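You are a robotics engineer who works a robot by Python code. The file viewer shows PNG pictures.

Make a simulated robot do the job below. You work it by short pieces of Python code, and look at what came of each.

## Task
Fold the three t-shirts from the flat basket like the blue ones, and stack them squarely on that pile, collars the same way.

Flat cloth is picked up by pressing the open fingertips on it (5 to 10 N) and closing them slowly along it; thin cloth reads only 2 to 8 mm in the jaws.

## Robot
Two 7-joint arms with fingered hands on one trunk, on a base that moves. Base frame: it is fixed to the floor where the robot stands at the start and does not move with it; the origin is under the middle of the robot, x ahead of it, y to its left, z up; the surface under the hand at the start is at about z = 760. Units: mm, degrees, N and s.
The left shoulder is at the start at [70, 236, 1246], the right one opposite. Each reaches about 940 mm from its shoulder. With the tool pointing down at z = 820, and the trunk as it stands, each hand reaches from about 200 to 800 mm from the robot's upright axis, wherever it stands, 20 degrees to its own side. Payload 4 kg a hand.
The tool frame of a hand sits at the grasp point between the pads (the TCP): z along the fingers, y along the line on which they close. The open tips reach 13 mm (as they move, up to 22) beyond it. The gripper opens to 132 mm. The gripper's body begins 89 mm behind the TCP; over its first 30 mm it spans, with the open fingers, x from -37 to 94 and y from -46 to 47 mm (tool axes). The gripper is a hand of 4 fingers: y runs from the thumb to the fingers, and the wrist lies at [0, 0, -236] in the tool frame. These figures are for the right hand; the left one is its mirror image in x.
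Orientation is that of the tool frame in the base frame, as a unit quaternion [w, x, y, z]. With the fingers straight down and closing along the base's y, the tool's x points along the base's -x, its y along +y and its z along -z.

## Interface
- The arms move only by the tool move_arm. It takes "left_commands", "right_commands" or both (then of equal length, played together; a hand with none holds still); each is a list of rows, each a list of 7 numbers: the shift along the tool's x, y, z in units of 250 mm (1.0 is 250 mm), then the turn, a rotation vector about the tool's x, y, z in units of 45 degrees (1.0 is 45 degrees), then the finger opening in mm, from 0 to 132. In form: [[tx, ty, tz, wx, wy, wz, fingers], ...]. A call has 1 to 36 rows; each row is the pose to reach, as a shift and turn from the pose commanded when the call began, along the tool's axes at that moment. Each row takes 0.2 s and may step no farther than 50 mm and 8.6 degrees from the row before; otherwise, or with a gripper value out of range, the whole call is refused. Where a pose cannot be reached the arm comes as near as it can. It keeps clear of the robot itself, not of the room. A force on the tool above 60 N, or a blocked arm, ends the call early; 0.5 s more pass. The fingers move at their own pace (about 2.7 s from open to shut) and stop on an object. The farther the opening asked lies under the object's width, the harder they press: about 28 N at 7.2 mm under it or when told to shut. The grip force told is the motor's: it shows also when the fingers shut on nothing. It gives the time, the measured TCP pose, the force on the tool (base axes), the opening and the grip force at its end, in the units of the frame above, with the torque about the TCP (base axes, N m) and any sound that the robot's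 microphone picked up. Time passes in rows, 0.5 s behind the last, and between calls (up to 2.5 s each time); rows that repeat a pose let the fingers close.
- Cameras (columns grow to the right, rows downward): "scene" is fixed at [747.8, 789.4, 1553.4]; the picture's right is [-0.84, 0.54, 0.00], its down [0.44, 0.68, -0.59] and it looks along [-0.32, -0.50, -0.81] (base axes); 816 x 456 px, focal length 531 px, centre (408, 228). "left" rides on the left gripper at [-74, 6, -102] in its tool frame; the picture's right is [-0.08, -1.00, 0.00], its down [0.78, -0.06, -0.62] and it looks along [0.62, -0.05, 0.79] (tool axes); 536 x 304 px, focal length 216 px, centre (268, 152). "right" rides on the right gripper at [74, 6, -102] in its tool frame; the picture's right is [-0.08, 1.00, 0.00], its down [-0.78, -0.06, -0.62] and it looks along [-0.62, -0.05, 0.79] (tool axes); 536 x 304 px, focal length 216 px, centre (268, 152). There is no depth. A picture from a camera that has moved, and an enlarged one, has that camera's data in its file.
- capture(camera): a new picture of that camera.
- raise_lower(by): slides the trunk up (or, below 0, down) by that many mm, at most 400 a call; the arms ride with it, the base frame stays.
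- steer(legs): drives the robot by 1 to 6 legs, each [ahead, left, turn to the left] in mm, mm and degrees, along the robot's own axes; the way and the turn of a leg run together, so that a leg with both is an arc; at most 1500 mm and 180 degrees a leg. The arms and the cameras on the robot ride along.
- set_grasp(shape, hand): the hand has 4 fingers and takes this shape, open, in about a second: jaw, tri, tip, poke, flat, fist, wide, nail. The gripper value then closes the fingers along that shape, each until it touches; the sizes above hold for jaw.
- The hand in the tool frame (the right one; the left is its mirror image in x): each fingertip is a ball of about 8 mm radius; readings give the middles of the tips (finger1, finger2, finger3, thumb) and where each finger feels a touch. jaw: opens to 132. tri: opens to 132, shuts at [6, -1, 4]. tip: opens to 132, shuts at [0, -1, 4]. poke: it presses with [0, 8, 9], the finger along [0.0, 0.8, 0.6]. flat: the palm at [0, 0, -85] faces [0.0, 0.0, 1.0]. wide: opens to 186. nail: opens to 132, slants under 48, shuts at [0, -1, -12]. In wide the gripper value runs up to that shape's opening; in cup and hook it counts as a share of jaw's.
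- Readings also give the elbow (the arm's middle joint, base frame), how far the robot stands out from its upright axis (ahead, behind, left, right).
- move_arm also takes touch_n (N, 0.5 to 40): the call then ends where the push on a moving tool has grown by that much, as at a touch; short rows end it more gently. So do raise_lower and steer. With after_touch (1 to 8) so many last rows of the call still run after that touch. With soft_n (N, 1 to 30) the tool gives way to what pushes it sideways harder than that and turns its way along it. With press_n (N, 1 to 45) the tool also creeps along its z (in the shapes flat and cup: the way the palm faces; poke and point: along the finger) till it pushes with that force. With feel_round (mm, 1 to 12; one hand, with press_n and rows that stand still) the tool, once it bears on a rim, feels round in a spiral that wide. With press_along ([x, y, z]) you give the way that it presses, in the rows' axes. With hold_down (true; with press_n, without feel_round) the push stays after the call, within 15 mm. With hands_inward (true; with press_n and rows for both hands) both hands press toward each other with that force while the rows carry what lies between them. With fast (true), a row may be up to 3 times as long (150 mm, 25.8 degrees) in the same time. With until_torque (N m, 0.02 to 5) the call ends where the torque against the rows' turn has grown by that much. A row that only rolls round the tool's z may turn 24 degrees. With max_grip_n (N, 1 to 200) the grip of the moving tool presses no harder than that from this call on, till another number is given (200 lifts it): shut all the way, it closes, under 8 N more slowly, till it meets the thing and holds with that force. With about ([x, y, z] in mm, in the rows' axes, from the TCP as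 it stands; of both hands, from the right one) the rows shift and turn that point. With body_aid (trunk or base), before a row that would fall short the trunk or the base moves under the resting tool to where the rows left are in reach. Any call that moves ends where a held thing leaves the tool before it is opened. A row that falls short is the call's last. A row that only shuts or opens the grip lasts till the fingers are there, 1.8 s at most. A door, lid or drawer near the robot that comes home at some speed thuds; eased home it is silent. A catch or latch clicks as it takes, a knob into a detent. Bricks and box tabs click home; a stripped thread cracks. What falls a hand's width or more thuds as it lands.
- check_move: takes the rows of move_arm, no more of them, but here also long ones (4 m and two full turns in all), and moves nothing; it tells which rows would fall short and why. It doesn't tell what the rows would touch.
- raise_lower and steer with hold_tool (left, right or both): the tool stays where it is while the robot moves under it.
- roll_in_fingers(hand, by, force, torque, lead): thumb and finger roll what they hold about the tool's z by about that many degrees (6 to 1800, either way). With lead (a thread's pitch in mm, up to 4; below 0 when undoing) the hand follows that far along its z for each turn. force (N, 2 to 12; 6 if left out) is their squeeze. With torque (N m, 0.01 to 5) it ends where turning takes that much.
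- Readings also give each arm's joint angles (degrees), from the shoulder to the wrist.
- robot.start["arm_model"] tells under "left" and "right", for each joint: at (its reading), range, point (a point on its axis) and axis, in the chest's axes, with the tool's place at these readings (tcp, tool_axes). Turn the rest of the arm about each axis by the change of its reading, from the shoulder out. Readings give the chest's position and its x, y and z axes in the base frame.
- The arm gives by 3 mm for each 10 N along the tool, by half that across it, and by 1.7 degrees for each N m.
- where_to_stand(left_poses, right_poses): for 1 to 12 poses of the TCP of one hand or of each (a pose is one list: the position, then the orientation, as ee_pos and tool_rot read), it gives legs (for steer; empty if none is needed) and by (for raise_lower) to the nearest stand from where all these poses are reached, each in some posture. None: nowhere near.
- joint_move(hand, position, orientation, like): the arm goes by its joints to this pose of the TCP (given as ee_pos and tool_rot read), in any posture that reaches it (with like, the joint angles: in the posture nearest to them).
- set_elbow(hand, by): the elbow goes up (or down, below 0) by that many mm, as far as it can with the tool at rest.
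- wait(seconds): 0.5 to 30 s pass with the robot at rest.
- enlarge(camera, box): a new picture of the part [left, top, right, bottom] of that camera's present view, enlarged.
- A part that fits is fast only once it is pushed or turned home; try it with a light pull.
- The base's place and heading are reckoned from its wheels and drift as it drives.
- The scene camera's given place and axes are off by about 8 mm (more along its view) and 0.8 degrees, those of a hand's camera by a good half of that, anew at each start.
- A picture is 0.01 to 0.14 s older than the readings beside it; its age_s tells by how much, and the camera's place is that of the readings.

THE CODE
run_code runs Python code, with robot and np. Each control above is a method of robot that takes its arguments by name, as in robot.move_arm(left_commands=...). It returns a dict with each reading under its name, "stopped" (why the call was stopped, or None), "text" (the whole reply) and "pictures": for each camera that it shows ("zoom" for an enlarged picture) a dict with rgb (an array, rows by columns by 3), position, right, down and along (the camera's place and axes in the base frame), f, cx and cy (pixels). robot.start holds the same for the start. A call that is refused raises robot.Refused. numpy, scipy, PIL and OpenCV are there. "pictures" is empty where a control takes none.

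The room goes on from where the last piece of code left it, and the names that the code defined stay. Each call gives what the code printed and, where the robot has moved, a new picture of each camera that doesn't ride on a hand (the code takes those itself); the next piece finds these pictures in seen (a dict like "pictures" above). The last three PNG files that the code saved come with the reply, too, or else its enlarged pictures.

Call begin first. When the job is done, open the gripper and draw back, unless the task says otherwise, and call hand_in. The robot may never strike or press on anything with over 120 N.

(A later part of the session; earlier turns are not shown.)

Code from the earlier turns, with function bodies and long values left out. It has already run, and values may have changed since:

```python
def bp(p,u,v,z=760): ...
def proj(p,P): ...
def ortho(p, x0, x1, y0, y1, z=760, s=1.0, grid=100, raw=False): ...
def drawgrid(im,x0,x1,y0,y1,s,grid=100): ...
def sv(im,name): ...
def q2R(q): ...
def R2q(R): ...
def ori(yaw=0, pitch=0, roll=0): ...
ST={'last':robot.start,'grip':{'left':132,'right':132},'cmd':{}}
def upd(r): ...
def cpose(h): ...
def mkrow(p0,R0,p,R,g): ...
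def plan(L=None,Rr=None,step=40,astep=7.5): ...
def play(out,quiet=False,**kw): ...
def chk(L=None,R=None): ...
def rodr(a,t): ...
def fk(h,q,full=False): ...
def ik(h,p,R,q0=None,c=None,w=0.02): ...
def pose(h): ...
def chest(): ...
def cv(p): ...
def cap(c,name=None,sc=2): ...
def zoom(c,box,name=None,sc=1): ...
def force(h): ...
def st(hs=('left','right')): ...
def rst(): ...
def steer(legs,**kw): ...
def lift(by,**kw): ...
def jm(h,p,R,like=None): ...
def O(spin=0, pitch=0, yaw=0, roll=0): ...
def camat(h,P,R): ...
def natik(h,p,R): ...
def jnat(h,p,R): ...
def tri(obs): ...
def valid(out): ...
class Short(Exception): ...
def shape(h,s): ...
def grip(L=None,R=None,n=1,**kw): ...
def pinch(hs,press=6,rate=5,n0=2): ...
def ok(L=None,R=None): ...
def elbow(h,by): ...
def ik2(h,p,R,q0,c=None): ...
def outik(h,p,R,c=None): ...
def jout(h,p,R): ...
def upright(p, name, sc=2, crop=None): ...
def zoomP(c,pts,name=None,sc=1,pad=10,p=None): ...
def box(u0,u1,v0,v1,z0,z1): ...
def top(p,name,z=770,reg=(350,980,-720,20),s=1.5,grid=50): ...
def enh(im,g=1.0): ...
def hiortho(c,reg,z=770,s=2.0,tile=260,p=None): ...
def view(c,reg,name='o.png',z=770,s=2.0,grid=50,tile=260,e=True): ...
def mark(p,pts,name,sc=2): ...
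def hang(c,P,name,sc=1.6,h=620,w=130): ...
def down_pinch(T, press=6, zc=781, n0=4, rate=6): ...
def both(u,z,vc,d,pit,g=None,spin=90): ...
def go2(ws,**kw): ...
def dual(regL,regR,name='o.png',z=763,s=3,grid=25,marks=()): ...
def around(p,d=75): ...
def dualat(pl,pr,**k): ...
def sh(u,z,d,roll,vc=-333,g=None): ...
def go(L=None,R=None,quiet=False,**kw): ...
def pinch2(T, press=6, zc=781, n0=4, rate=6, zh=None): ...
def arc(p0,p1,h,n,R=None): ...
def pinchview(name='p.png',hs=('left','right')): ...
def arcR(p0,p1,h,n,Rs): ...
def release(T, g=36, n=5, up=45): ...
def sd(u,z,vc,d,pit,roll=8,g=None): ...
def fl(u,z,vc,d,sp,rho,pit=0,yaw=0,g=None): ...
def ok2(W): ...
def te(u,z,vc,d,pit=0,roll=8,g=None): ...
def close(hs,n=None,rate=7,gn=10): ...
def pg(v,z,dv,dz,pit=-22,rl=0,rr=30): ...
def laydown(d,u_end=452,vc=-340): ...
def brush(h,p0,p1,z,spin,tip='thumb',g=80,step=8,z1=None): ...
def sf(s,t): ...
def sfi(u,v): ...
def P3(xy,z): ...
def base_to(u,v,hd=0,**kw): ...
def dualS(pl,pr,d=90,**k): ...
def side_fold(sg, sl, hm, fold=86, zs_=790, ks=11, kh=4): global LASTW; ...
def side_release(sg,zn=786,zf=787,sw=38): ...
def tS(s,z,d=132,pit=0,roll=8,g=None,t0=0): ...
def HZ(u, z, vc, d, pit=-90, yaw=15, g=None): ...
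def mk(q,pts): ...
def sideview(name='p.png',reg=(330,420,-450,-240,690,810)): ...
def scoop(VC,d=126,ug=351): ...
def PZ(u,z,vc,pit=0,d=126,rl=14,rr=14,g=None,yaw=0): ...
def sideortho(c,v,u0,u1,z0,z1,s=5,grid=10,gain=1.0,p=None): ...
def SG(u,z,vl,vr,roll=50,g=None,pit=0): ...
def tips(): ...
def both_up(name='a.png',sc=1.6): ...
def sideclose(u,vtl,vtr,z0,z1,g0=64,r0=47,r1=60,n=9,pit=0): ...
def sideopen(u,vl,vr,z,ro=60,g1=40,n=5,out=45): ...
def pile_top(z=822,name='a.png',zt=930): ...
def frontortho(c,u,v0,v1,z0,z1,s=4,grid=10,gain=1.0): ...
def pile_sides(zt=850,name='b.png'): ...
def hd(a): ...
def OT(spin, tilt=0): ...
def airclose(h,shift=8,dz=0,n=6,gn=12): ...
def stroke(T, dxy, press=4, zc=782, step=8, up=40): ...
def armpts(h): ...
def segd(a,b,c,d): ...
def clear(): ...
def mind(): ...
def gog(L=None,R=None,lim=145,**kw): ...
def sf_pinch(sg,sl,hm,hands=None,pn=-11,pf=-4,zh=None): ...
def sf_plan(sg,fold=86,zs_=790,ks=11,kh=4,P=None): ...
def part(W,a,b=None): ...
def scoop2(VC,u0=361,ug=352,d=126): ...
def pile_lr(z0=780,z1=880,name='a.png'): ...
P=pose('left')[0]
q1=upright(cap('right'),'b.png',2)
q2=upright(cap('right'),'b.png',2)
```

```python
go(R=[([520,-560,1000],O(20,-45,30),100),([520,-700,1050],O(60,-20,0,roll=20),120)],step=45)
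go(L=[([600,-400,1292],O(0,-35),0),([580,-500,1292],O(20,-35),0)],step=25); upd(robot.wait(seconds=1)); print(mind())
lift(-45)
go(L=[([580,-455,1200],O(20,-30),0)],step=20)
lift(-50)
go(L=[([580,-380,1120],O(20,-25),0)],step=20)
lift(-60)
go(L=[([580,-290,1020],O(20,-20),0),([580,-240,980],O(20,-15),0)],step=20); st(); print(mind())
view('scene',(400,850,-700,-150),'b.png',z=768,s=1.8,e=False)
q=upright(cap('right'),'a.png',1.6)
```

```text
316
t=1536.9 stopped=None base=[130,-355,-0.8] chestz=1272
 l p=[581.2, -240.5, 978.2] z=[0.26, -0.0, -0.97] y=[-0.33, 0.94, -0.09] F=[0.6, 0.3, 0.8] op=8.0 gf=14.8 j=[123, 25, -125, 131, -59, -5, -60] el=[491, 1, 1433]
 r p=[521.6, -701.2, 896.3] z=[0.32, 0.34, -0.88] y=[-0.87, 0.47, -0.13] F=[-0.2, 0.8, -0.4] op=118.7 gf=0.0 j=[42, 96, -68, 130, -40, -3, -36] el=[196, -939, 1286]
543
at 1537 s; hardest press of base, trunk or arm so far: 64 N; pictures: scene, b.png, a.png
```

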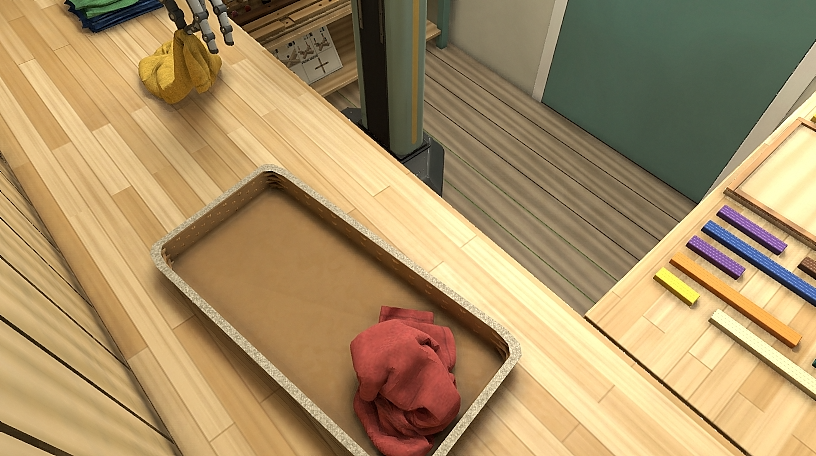

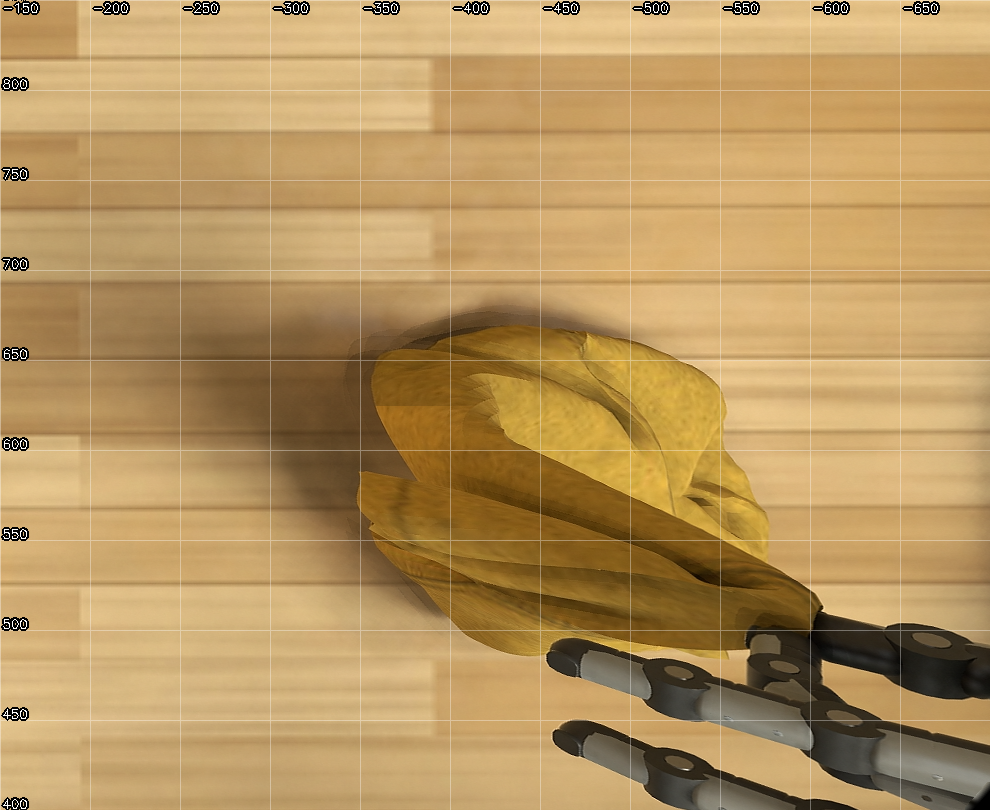

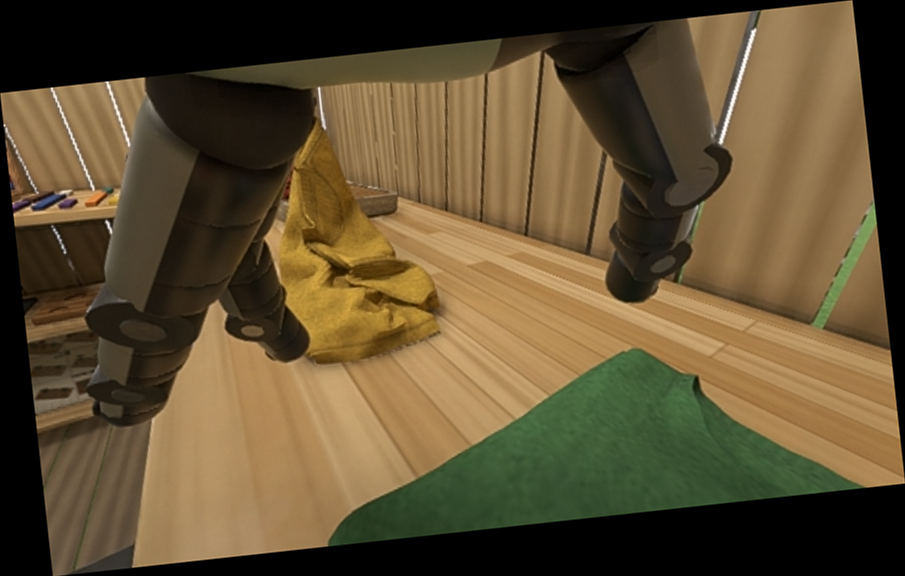

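```python
go(R=[([560,-600,930],O(90,0,0,roll=5),130),([580,-530,900],O(90,0,0,roll=0),130)],step=45); st(); print(mind())
qa=upright(cap('right'),'a.png',2)
view('right',(480,720,-580,-300),'b.png',z=775,s=3.5,grid=25,e=False)
```

```text
t=1539.4 stopped=None base=[130,-355,-0.8] chestz=1271
 l p=[580.1, -239.9, 979.2] z=[0.26, -0.0, -0.97] y=[-0.33, 0.94, -0.09] F=[-0.3, -0.3, 0.0] op=8.0 gf=15.0 j=[123, 25, -126, 131, -58, -5, -59] el=[484, -2, 1437]
 r p=[577.7, -531.2, 899.6] z=[0.0, -0.0, -1.0] y=[-1.0, -0.0, -0.0] F=[-0.2, 0.5, -0.3] op=129.8 gf=0.1 j=[95, 38, -108, 116, -75, -3, -14] el=[483, -784, 1288]
293
at 1540 s; hardest press of base, trunk or arm so far: 64 N; pictures: scene, a.png, b.png
```

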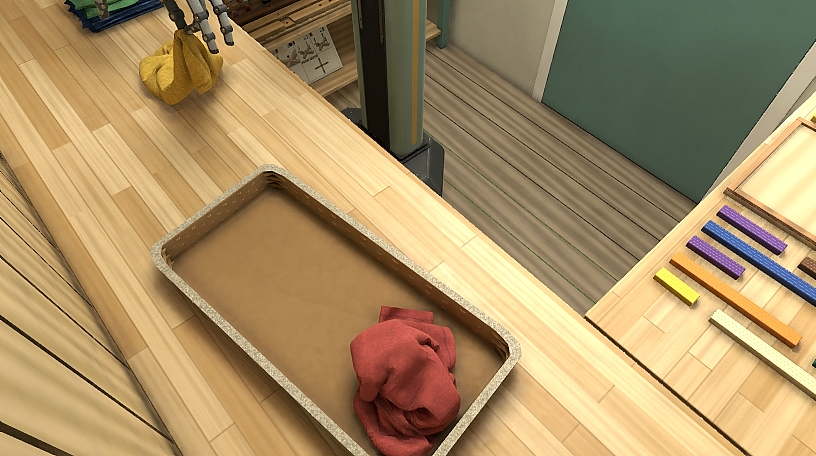

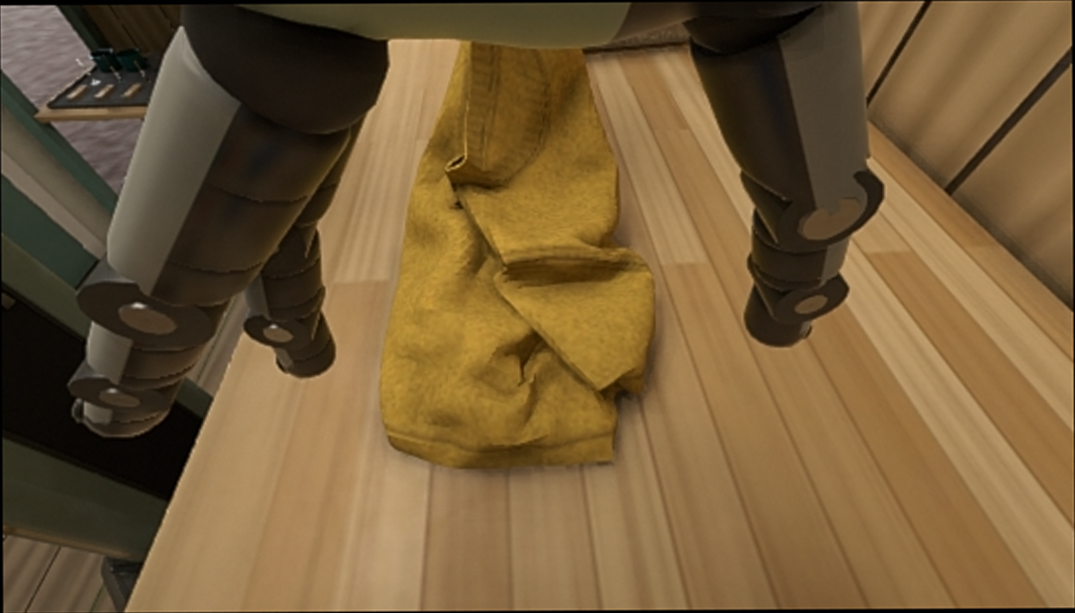

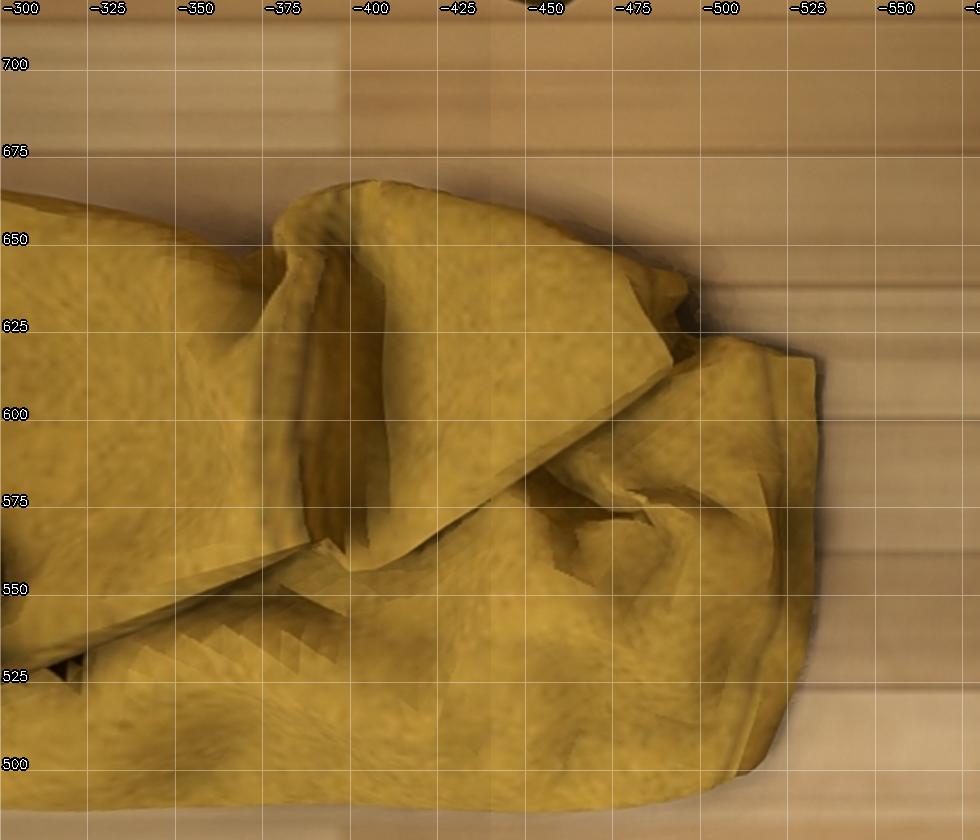

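```python
go(L=[([580,-205,945],O(20,-12),0),([580,-180,905],O(10,-10),0)],step=20)
qa=upright(cap('right'),'a.png',2)
go(R=[([540,-480,900],O(45,-10,0,roll=5),100),([510,-420,860],O(0,-15,0,roll=10),80)],step=40); st(); print(mind())
qb=upright(cap('right'),'b.png',2)
```

```text
t=1545.7 stopped=None base=[130,-355,-0.8] chestz=1272
 l p=[581.8, -180.2, 904.1] z=[0.17, -0.0, -0.99] y=[-0.18, 0.98, -0.03] F=[0.1, -0.1, -0.4] op=8.0 gf=15.0 j=[108, 38, -124, 126, -62, -12, -85] el=[488, 67, 1345]
 r p=[508.9, -419.9, 861.2] z=[0.26, 0.17, -0.95] y=[-0.05, 0.98, 0.17] F=[-0.3, -0.3, -0.3] op=79.2 gf=0.1 j=[84, 30, -109, 132, -68, -34, 95] el=[509, -742, 1229]
299
at 1546 s; hardest press of base, trunk or arm so far: 64 N; pictures: scene, a.png, b.png
```

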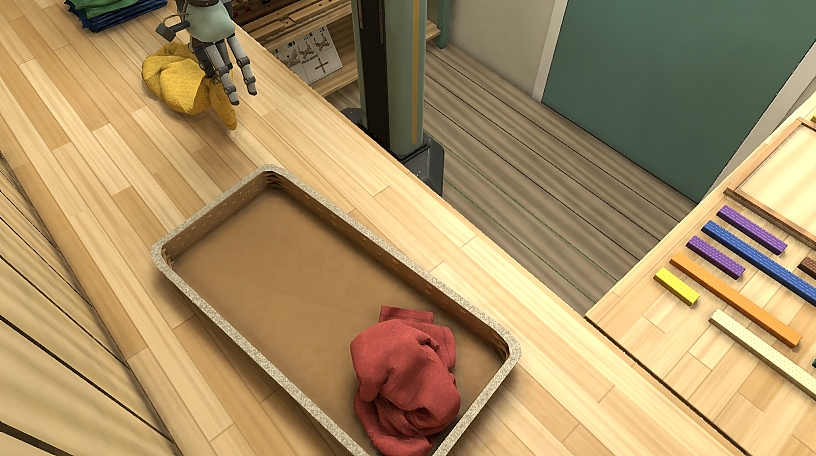

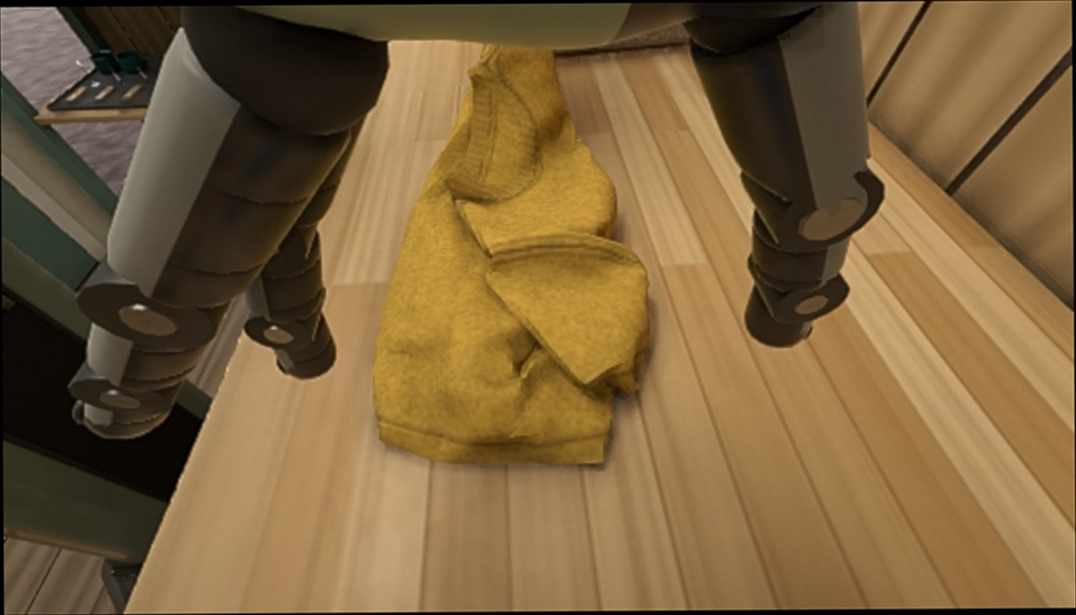

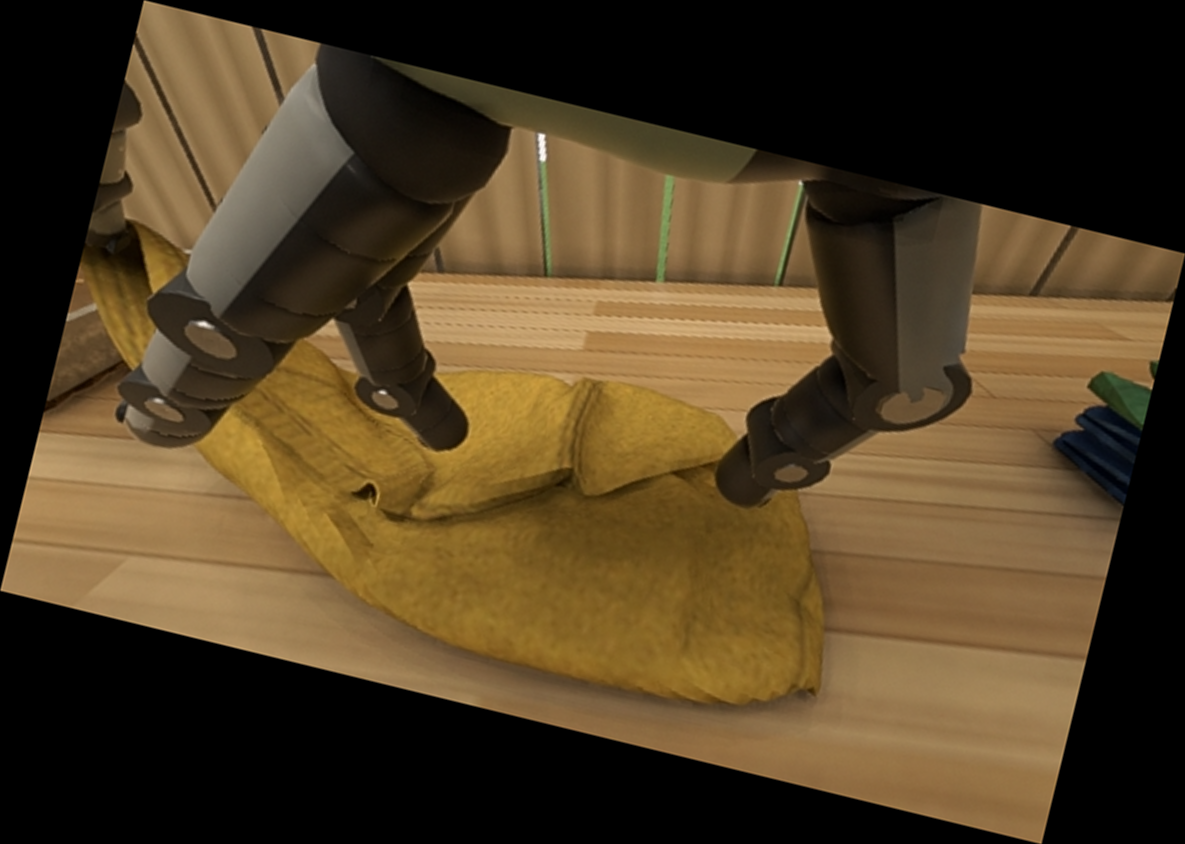

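```python
print(tri([(qa,490,253),(qb,570,468)])); print(tri([(qa,605,238),(qb,585,380)])); print(tri([(qa,487,277),(qb,590,494)])); print(tri([(qa,448,182),(qb,374,483)]))
```

```text
(array([ 556.81069104, -404.47789389,  803.89546272]), [[-0.7, 1.5], [-1.3, -1.9]])
(array([ 630.99825542, -401.41553453,  807.6281738 ]), [[-1.0, 2.6], [-1.6, -2.5]])
(array([ 553.53229392, -414.01343893,  791.56815253]), [[-0.9, 1.8], [-1.7, -2.3]])
(array([ 528.17695709, -328.23676426,  809.13840531]), [[0.8, -3.9], [4.2, 5.4]])
at 1546 s; hardest press of base, trunk or arm so far: 64 N; pictures: none, as the robot has not moved
```

```python
RR=O(0,-5,0,roll=5)
go(R=[([560,-408,850],RR,50),([572,-404,825],RR,48)],step=25); print(mind())
go(R=[([572,-404,797],RR,48)],step=10)
pinchview('c.png',('right',))
airclose('right',shift=0,dz=0,n=8,gn=15)
go(R=[([572,-404,820],RR,0),([565,-410,860],RR,0)],step=12); st(); print(mind())
both_up('a.png',1.4)
zoomP('scene',box(480,700,-560,-150,760,900),'b.png')
```

```text
247
right [ 571.7 -405.4  796.6] 8.4 [ 0.2 -0.1  0.3]
t=1553.6 stopped=None base=[130,-355,-0.8] chestz=1272
 l p=[581.9, -180.1, 904.1] z=[0.17, -0.0, -0.99] y=[-0.18, 0.98, -0.03] F=[1.0, 0.2, 0.2] op=8.0 gf=14.7 j=[108, 38, -124, 126, -62, -12, -85] el=[487, 70, 1344]
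 r p=[563.8, -409.6, 860.1] z=[0.09, 0.09, -0.99] y=[-0.01, 1.0, 0.09] F=[-0.2, -1.2, -0.5] op=8.4 gf=14.9 j=[86, 24, -104, 114, -72, -15, 87] el=[523, -712, 1241]
251
at 1555 s; hardest press of base, trunk or arm so far: 64 N; pictures: scene, c.png, a.png, b.png
```

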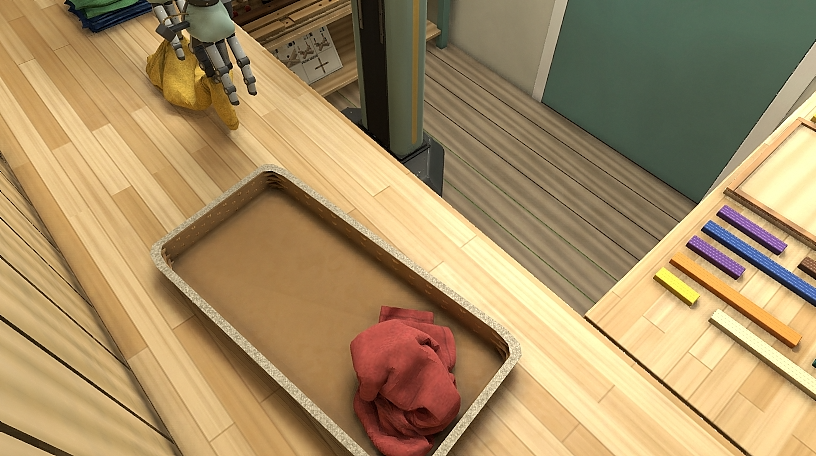

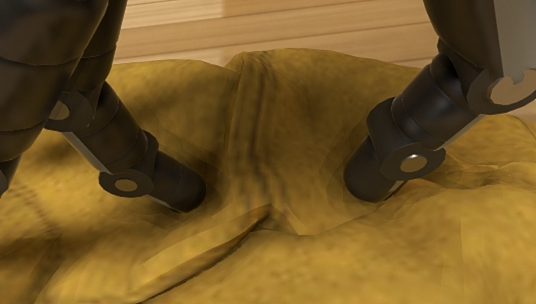

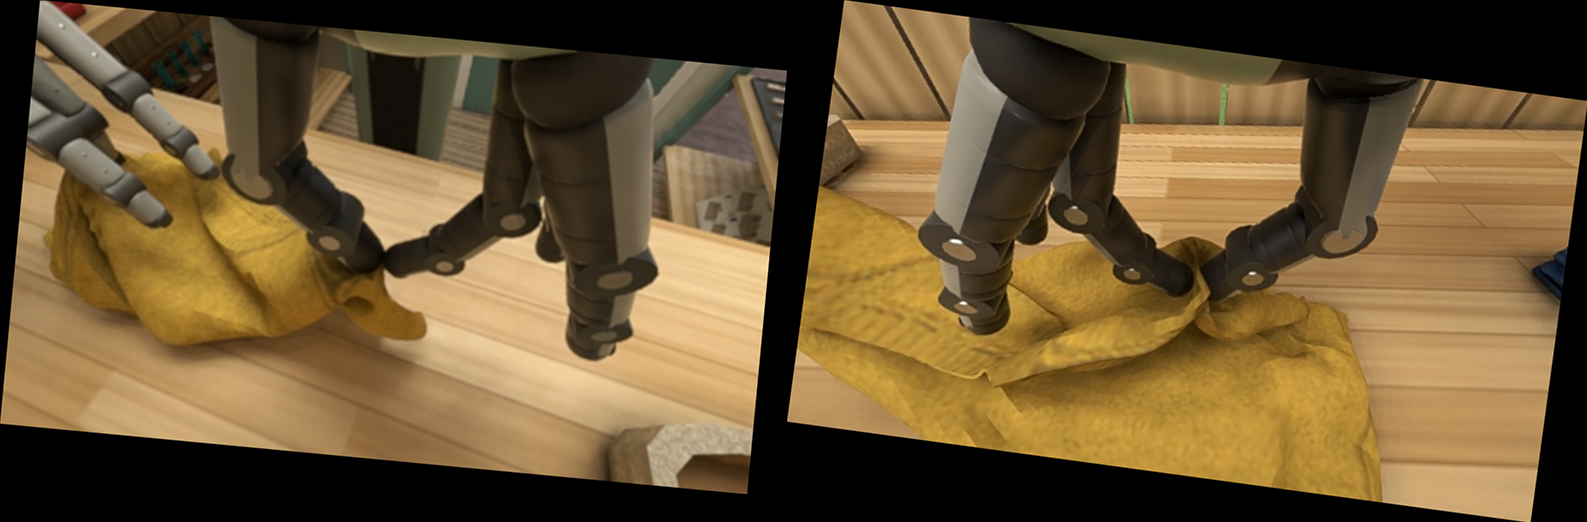

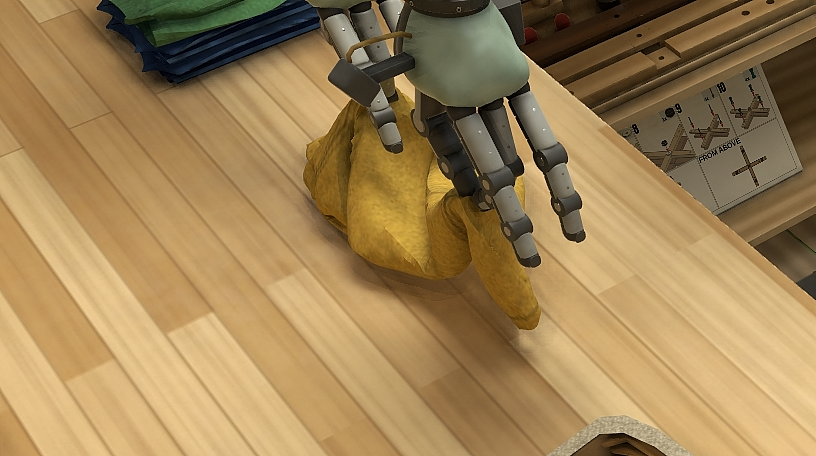

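```python
go2([both(590,980,-330,262,-15,0,spin=0),both(690,1100,-340,268,-38,0,spin=0)],step=28); print(mind())
lift(1420-ST['last']['chest position'][2]); upd(robot.wait(seconds=1)); st()
both_up('a.png',1.4)
zoomP('scene',box(560,820,-560,-150,760,1000),'b.png')
```

```text
269
t=1564.8 stopped=None base=[130,-355,-0.8] chestz=1419
 l p=[692.7, -205.9, 1245.4] z=[0.61, -0.0, -0.79] y=[-0.0, 1.0, -0.0] F=[0.3, 0.2, 0.3] op=8.0 gf=15.2 j=[128, 36, -116, 129, -70, -16, -89] el=[452, 60, 1588]
 r p=[688.1, -474.5, 1248.2] z=[0.62, 0.01, -0.79] y=[-0.0, 1.0, 0.0] F=[-0.3, 0.6, -0.7] op=8.4 gf=15.0 j=[127, 29, -115, 127, -69, -16, 94] el=[458, -737, 1602]
at 1565 s; hardest press of base, trunk or arm so far: 64 N; pictures: scene, a.png, b.png
```

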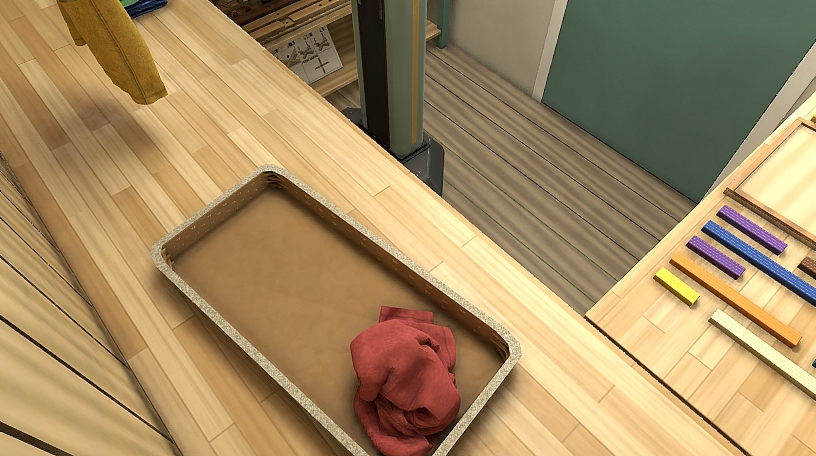

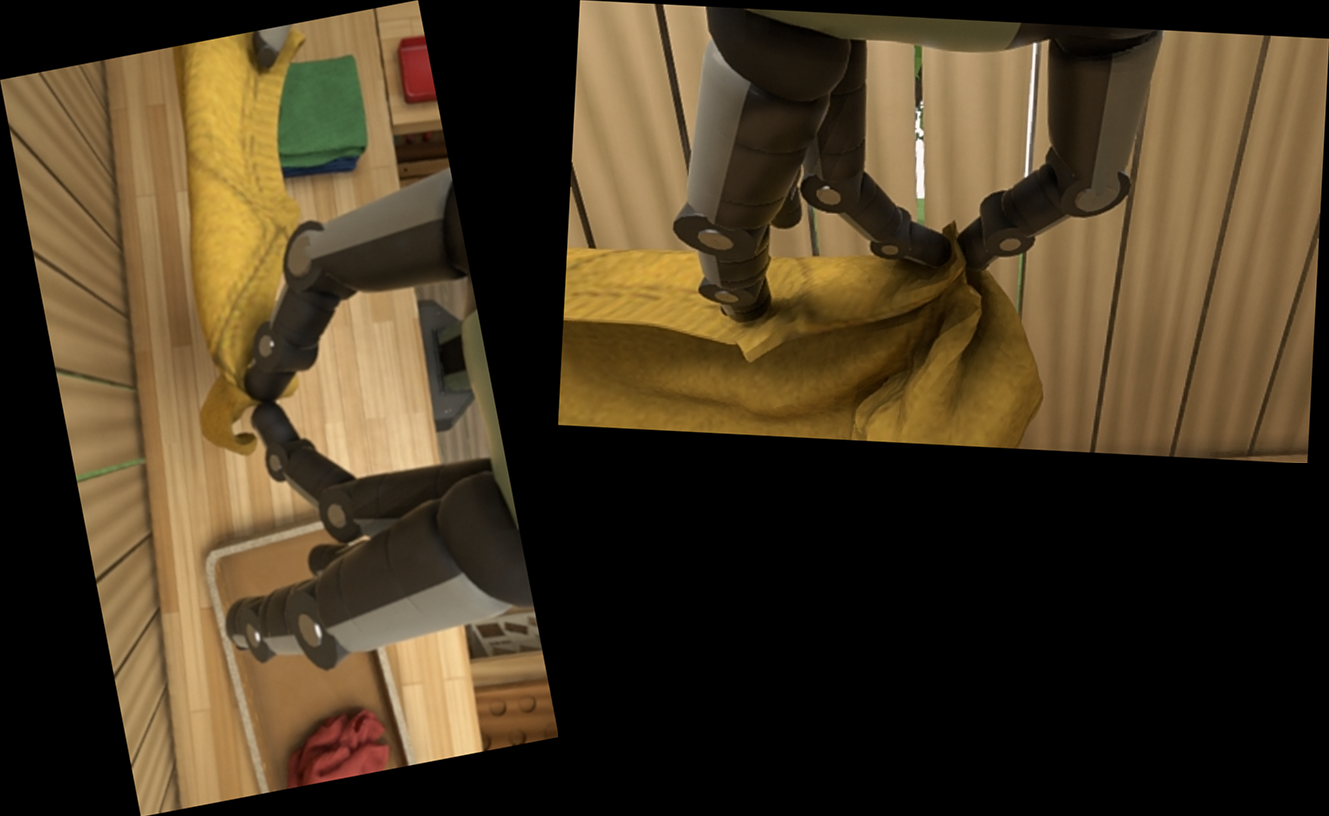

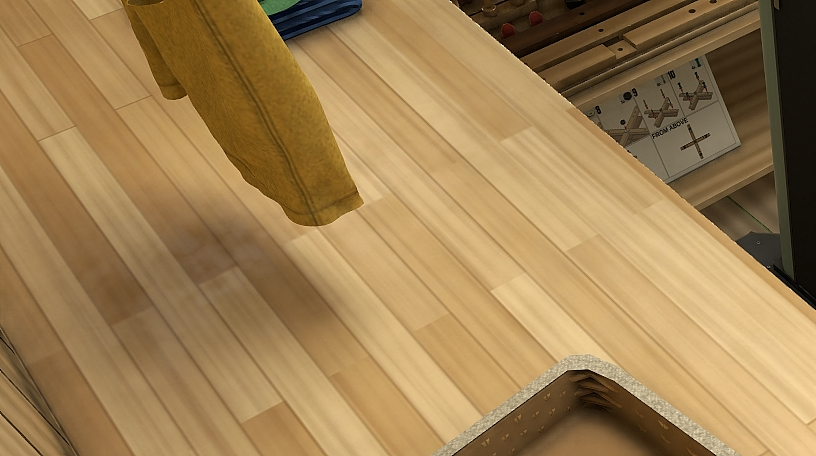

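```python
def bo(u,z,vc,d,pit,g=0,sl=0,sr=0,rl=8,rr=8): return ([u,vc+d/2,z],O(sl,pit,0,roll=rl),g),([u,vc-d/2,z],O(sr,pit,0,roll=rr),g)
vc=-345;d=268
zc=ST['last']['chest position'][2]; dz=1245-zc
go2([bo(885,1160-dz,vc,d,-48)],step=30); upd(robot.wait(seconds=1))
lift(dz)
go2([bo(850,1085,vc,d,-42),bo(750,965,vc,d,-28),bo(620,865,vc,d,-10),bo(520,825,vc,d,0),bo(478,797,vc,d,0),bo(465,785,vc,d-3,0)],step=26); st()
view('scene',(380,940,-660,-40),'b.png',z=765,s=1.6,e=False)
both_up('a.png',1.4)
```

```text
t=1577.8 stopped=None base=[130,-355,-0.8] chestz=1245
 l p=[462.0, -213.1, 784.6] z=[-0.0, 0.14, -0.99] y=[-0.0, 0.99, 0.14] F=[-0.2, 0.3, -0.1] op=8.0 gf=14.4 j=[93, 20, -127, 126, -66, -16, -77] el=[542, -31, 1242]
 r p=[464.2, -476.8, 786.0] z=[-0.0, 0.14, -0.99] y=[0.0, 0.99, 0.14] F=[-0.1, 0.3, -0.7] op=8.3 gf=15.0 j=[92, 34, -126, 129, -52, -20, 86] el=[499, -766, 1238]
at 1578 s; hardest press of base, trunk or arm so far: 64 N; pictures: scene, b.png, a.png
```

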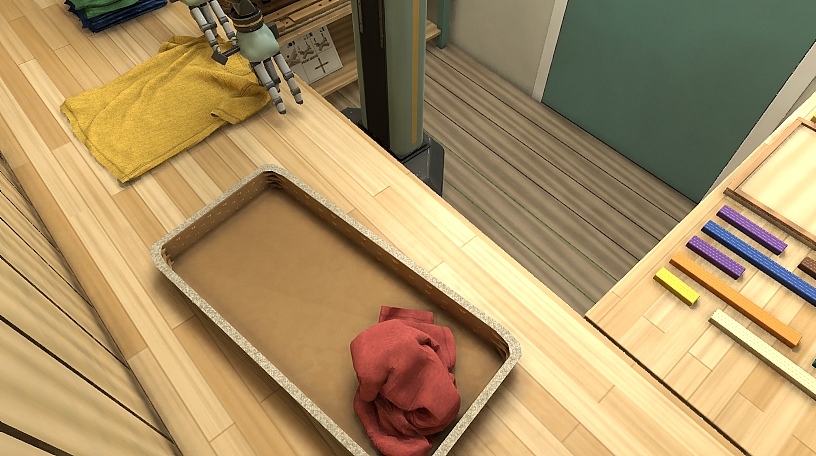

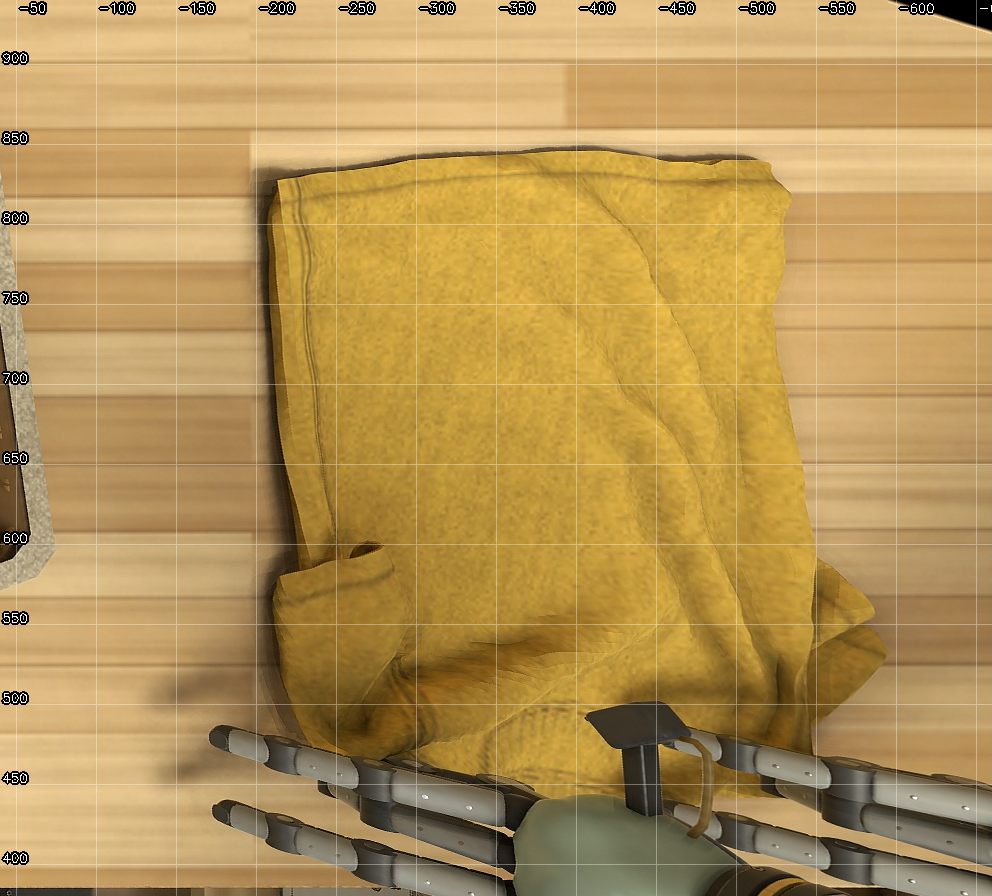

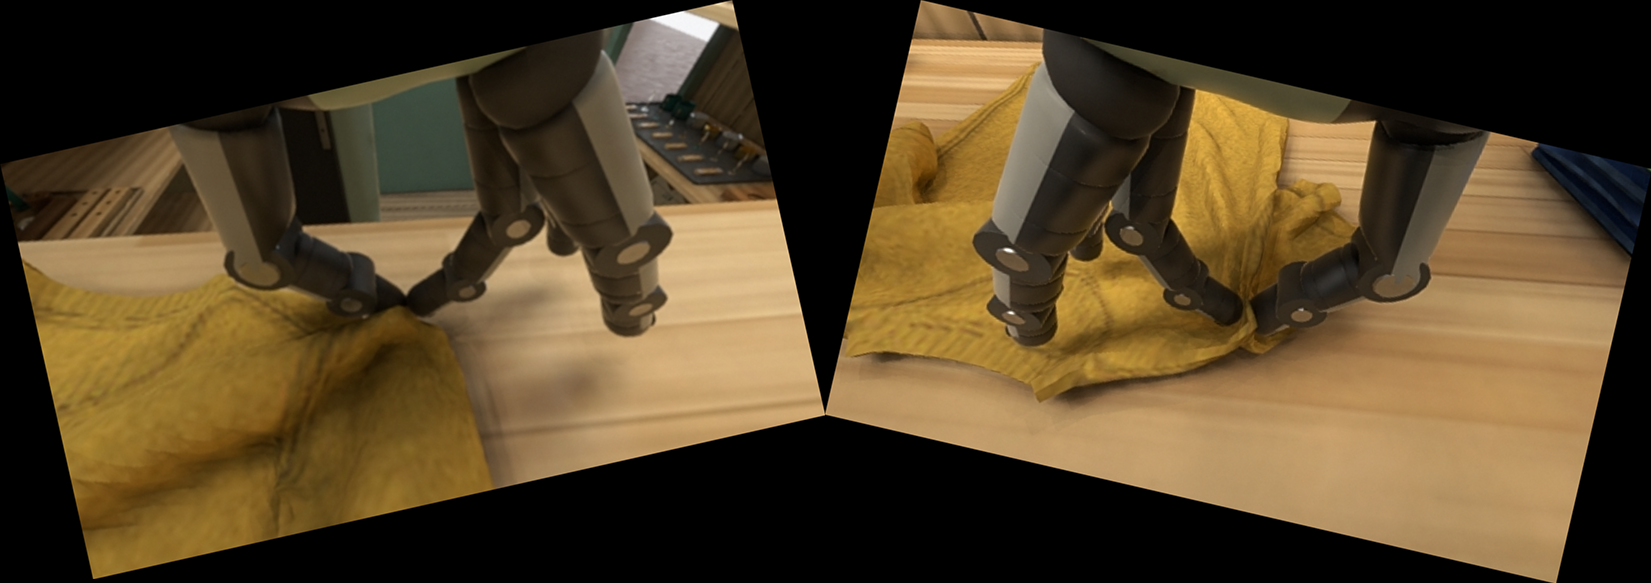

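```python
release({'left':[0,0],'right':[0,0]},g=40,up=50)
go(L=[([500,-190,900],O(45,0),100),([520,-160,930],O(90,0),130)],R=[([500,-500,900],O(45,0),100),([520,-540,930],O(90,0),130)],step=40); st()
dual((400,680,-380,-80),(400,680,-620,-320),'c.png',z=768,s=2.6,grid=25)
go2([PZ(480,1000,-345,0,d=560,g=120,rl=0,rr=0)],step=45)
view('scene',(380,940,-660,-40),'b.png',z=765,s=1.6,e=False)
```

```text
t=1585.3 stopped=None base=[130,-355,-0.8] chestz=1246
 l p=[518.2, -160.5, 932.1] z=[-0.01, -0.0, -1.0] y=[-1.0, -0.0, 0.01] F=[0.2, -0.8, 0.2] op=130.9 gf=0.1 j=[110, 45, -115, 134, -73, 4, -3] el=[458, 106, 1324]
 r p=[520.0, -538.9, 928.3] z=[-0.0, -0.0, -1.0] y=[-1.0, -0.0, 0.0] F=[-0.2, -0.1, -0.4] op=130.2 gf=0.0 j=[118, 38, -124, 132, -64, 5, -2] el=[460, -788, 1366]
at 1587 s; hardest press of base, trunk or arm so far: 64 N; pictures: scene, c.png, b.png
```

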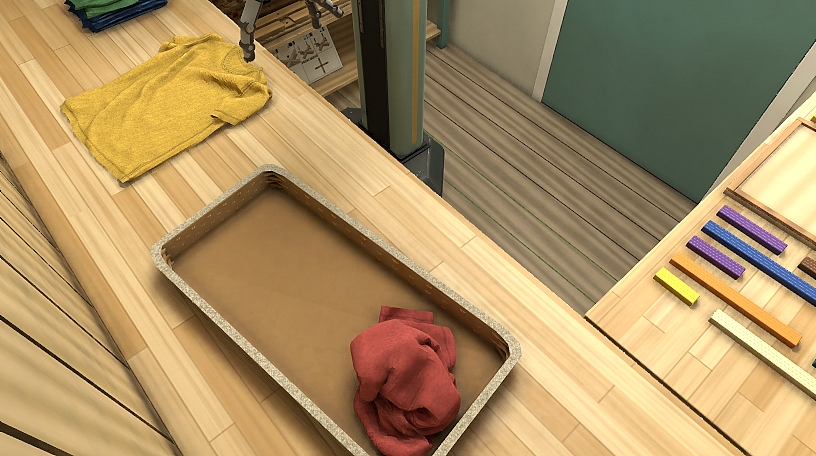

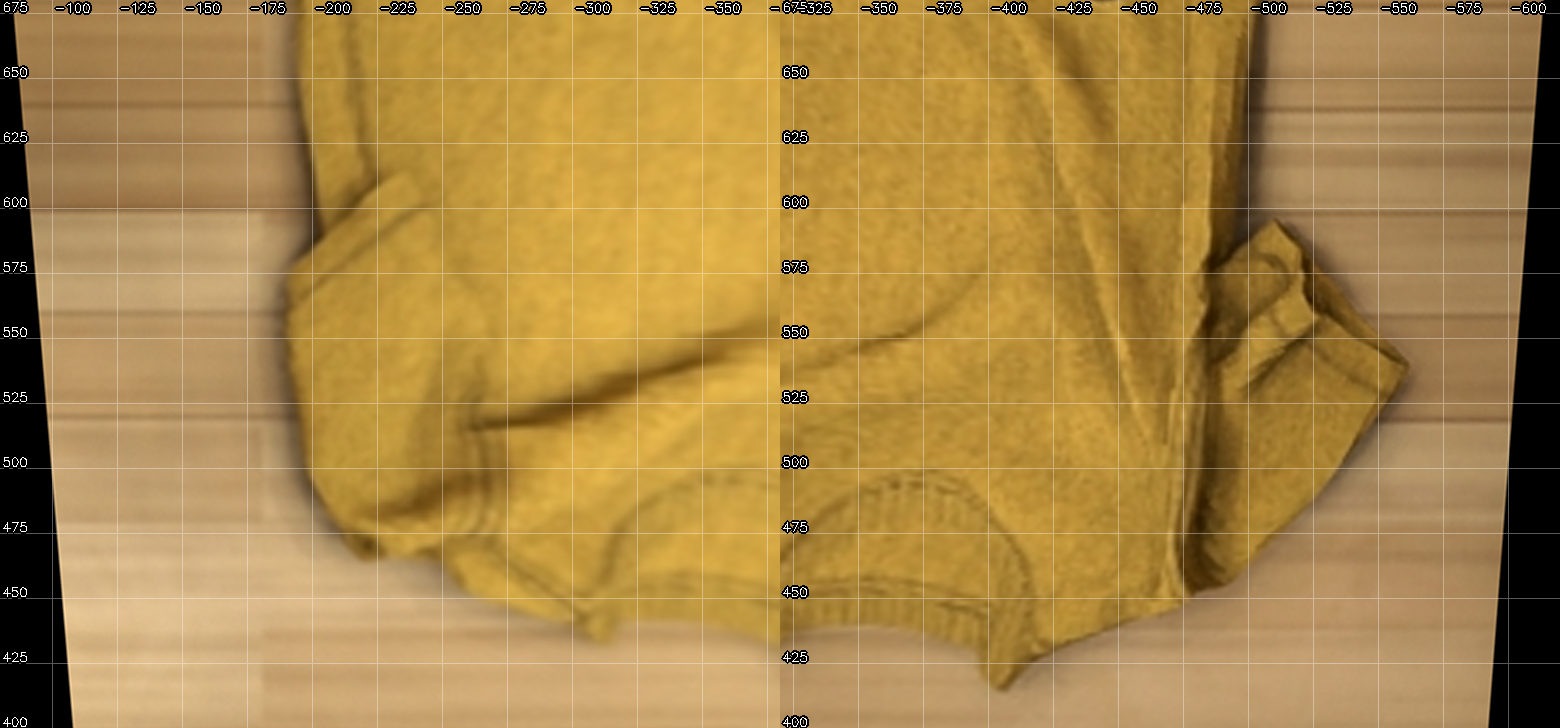

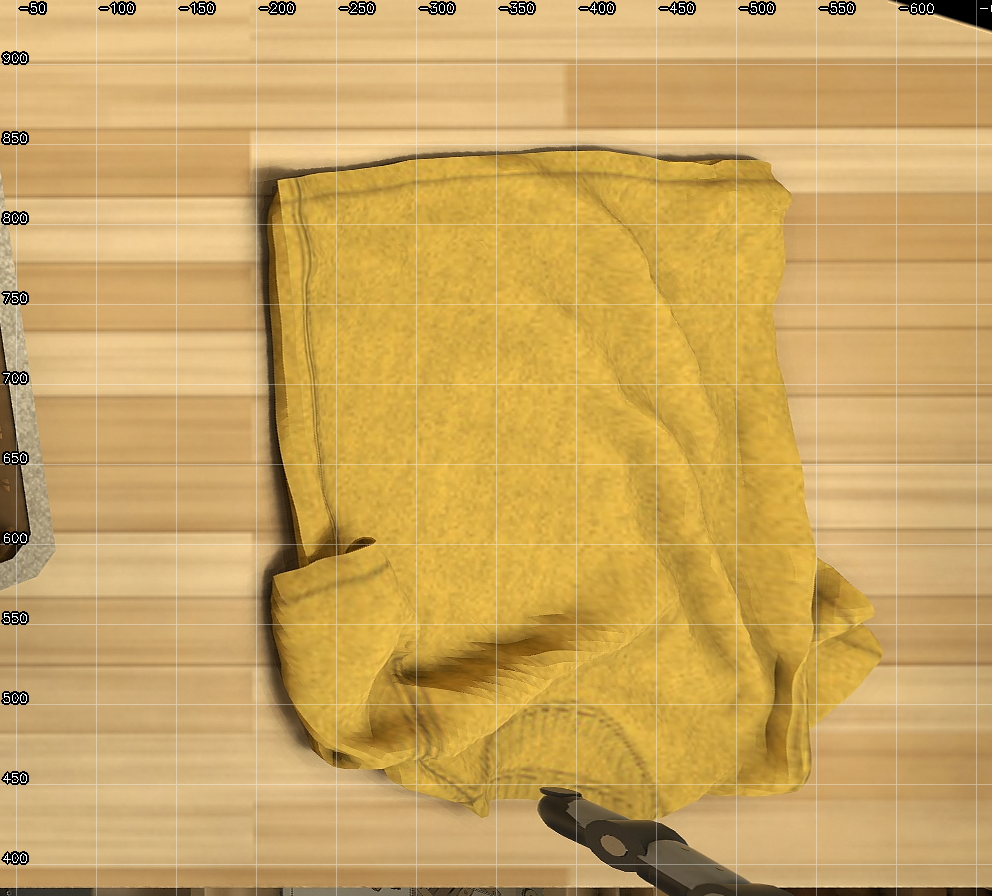

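```python
go(L=[([540,-150,900],O(45,0),60),([556,-180,830],O(0,0),36)],R=[([520,-560,900],O(115,0),60),([520,-548,830],O(141,0),36)],step=40); st()
dualS([556,-180],[520,-548],d=70,name='c.png',z=768,s=4)
```

```text
t=1590.7 stopped=None base=[130,-355,-0.8] chestz=1244
 l p=[554.0, -179.2, 829.5] z=[-0.0, -0.0, -1.0] y=[-0.0, 1.0, -0.0] F=[-0.2, -0.8, -0.2] op=36.6 gf=0.1 j=[101, 37, -124, 120, -61, -6, -100] el=[501, 64, 1282]
 r p=[519.0, -548.6, 829.5] z=[-0.0, -0.0, -1.0] y=[-0.63, -0.77, 0.0] F=[-0.1, -0.5, 0.5] op=36.7 gf=0.0 j=[102, 38, -126, 126, -61, -9, -60] el=[479, -792, 1281]
at 1591 s; hardest press of base, trunk or arm so far: 64 N; pictures: scene, c.png
```

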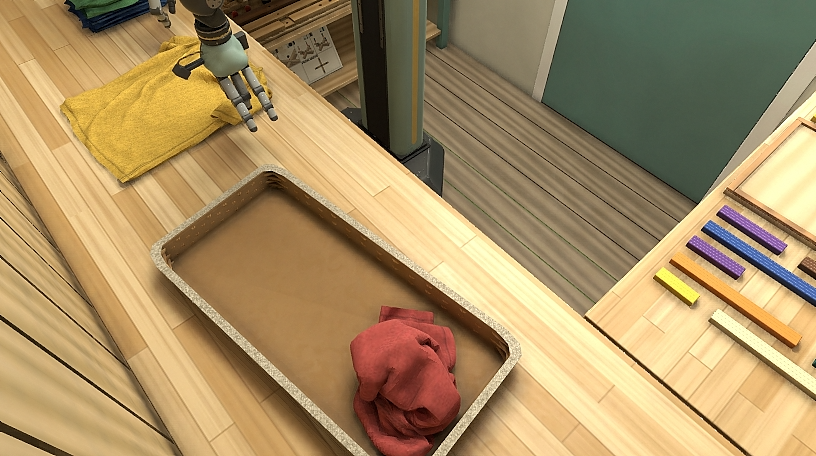

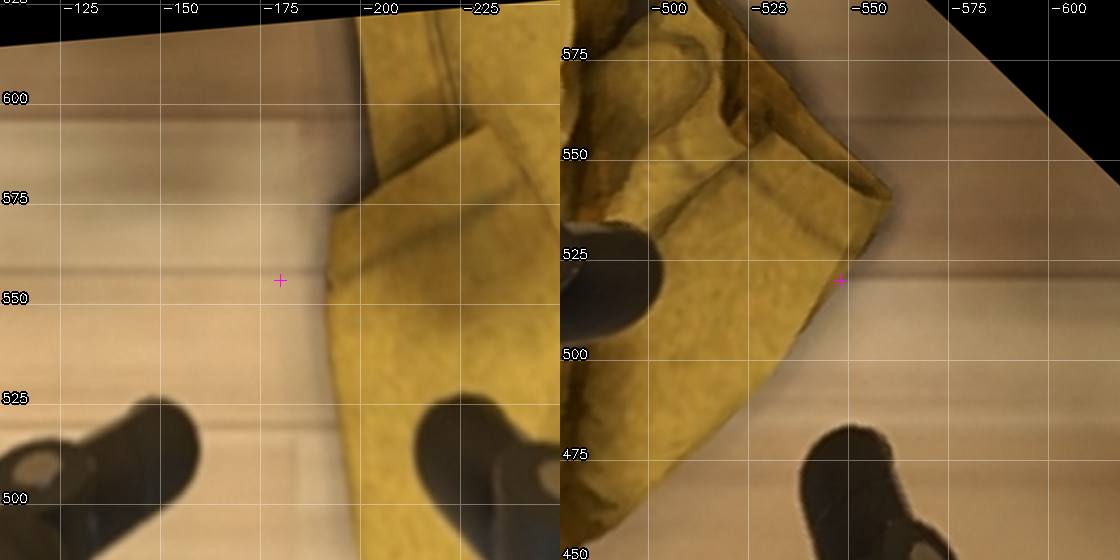

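```python
pinch2({'left':([556,-182],O(0,0),36,[0,-12]),'right':([518,-550],O(141,0),36,[8,10])},press=7,zc=780,n0=5)
pl=pose('left')[0]; pr=pose('right')[0]
go(L=[(pl+[0,3,25],O(0,0),0),([540,-160,850],O(0,0),0)],R=[(pr+[0,0,25],O(141,0),0),([520,-550,850],O(141,0),0)],step=15); st()
both_up('a.png',1.4)
view('scene',(380,940,-660,-40),'b.png',z=765,s=1.6,e=False)
```

```text
left pinched at [ 555.4 -196.9  777.8] op 0.0 F [ 1.4 -1.5  6.5]
right pinched at [ 526.7 -538.9  775.8] op 0.0 F [0.3 0.1 6.9]
t=1597.6 stopped=None base=[130,-355,-0.8] chestz=1246
 l p=[539.0, -159.8, 849.0] z=[-0.0, 0.0, -1.0] y=[0.0, 1.0, 0.0] F=[0.3, 0.4, 0.8] op=0.0 gf=14.7 j=[103, 41, -124, 124, -64, -6, -100] el=[480, 87, 1290]
 r p=[518.7, -551.3, 847.2] z=[-0.0, -0.01, -1.0] y=[-0.63, -0.78, 0.01] F=[-1.4, -0.5, 0.3] op=0.0 gf=15.4 j=[101, 41, -121, 127, -66, -7, -60] el=[471, -802, 1282]
at 1603 s; hardest press of base, trunk or arm so far: 64 N; pictures: scene, a.png, b.png
```

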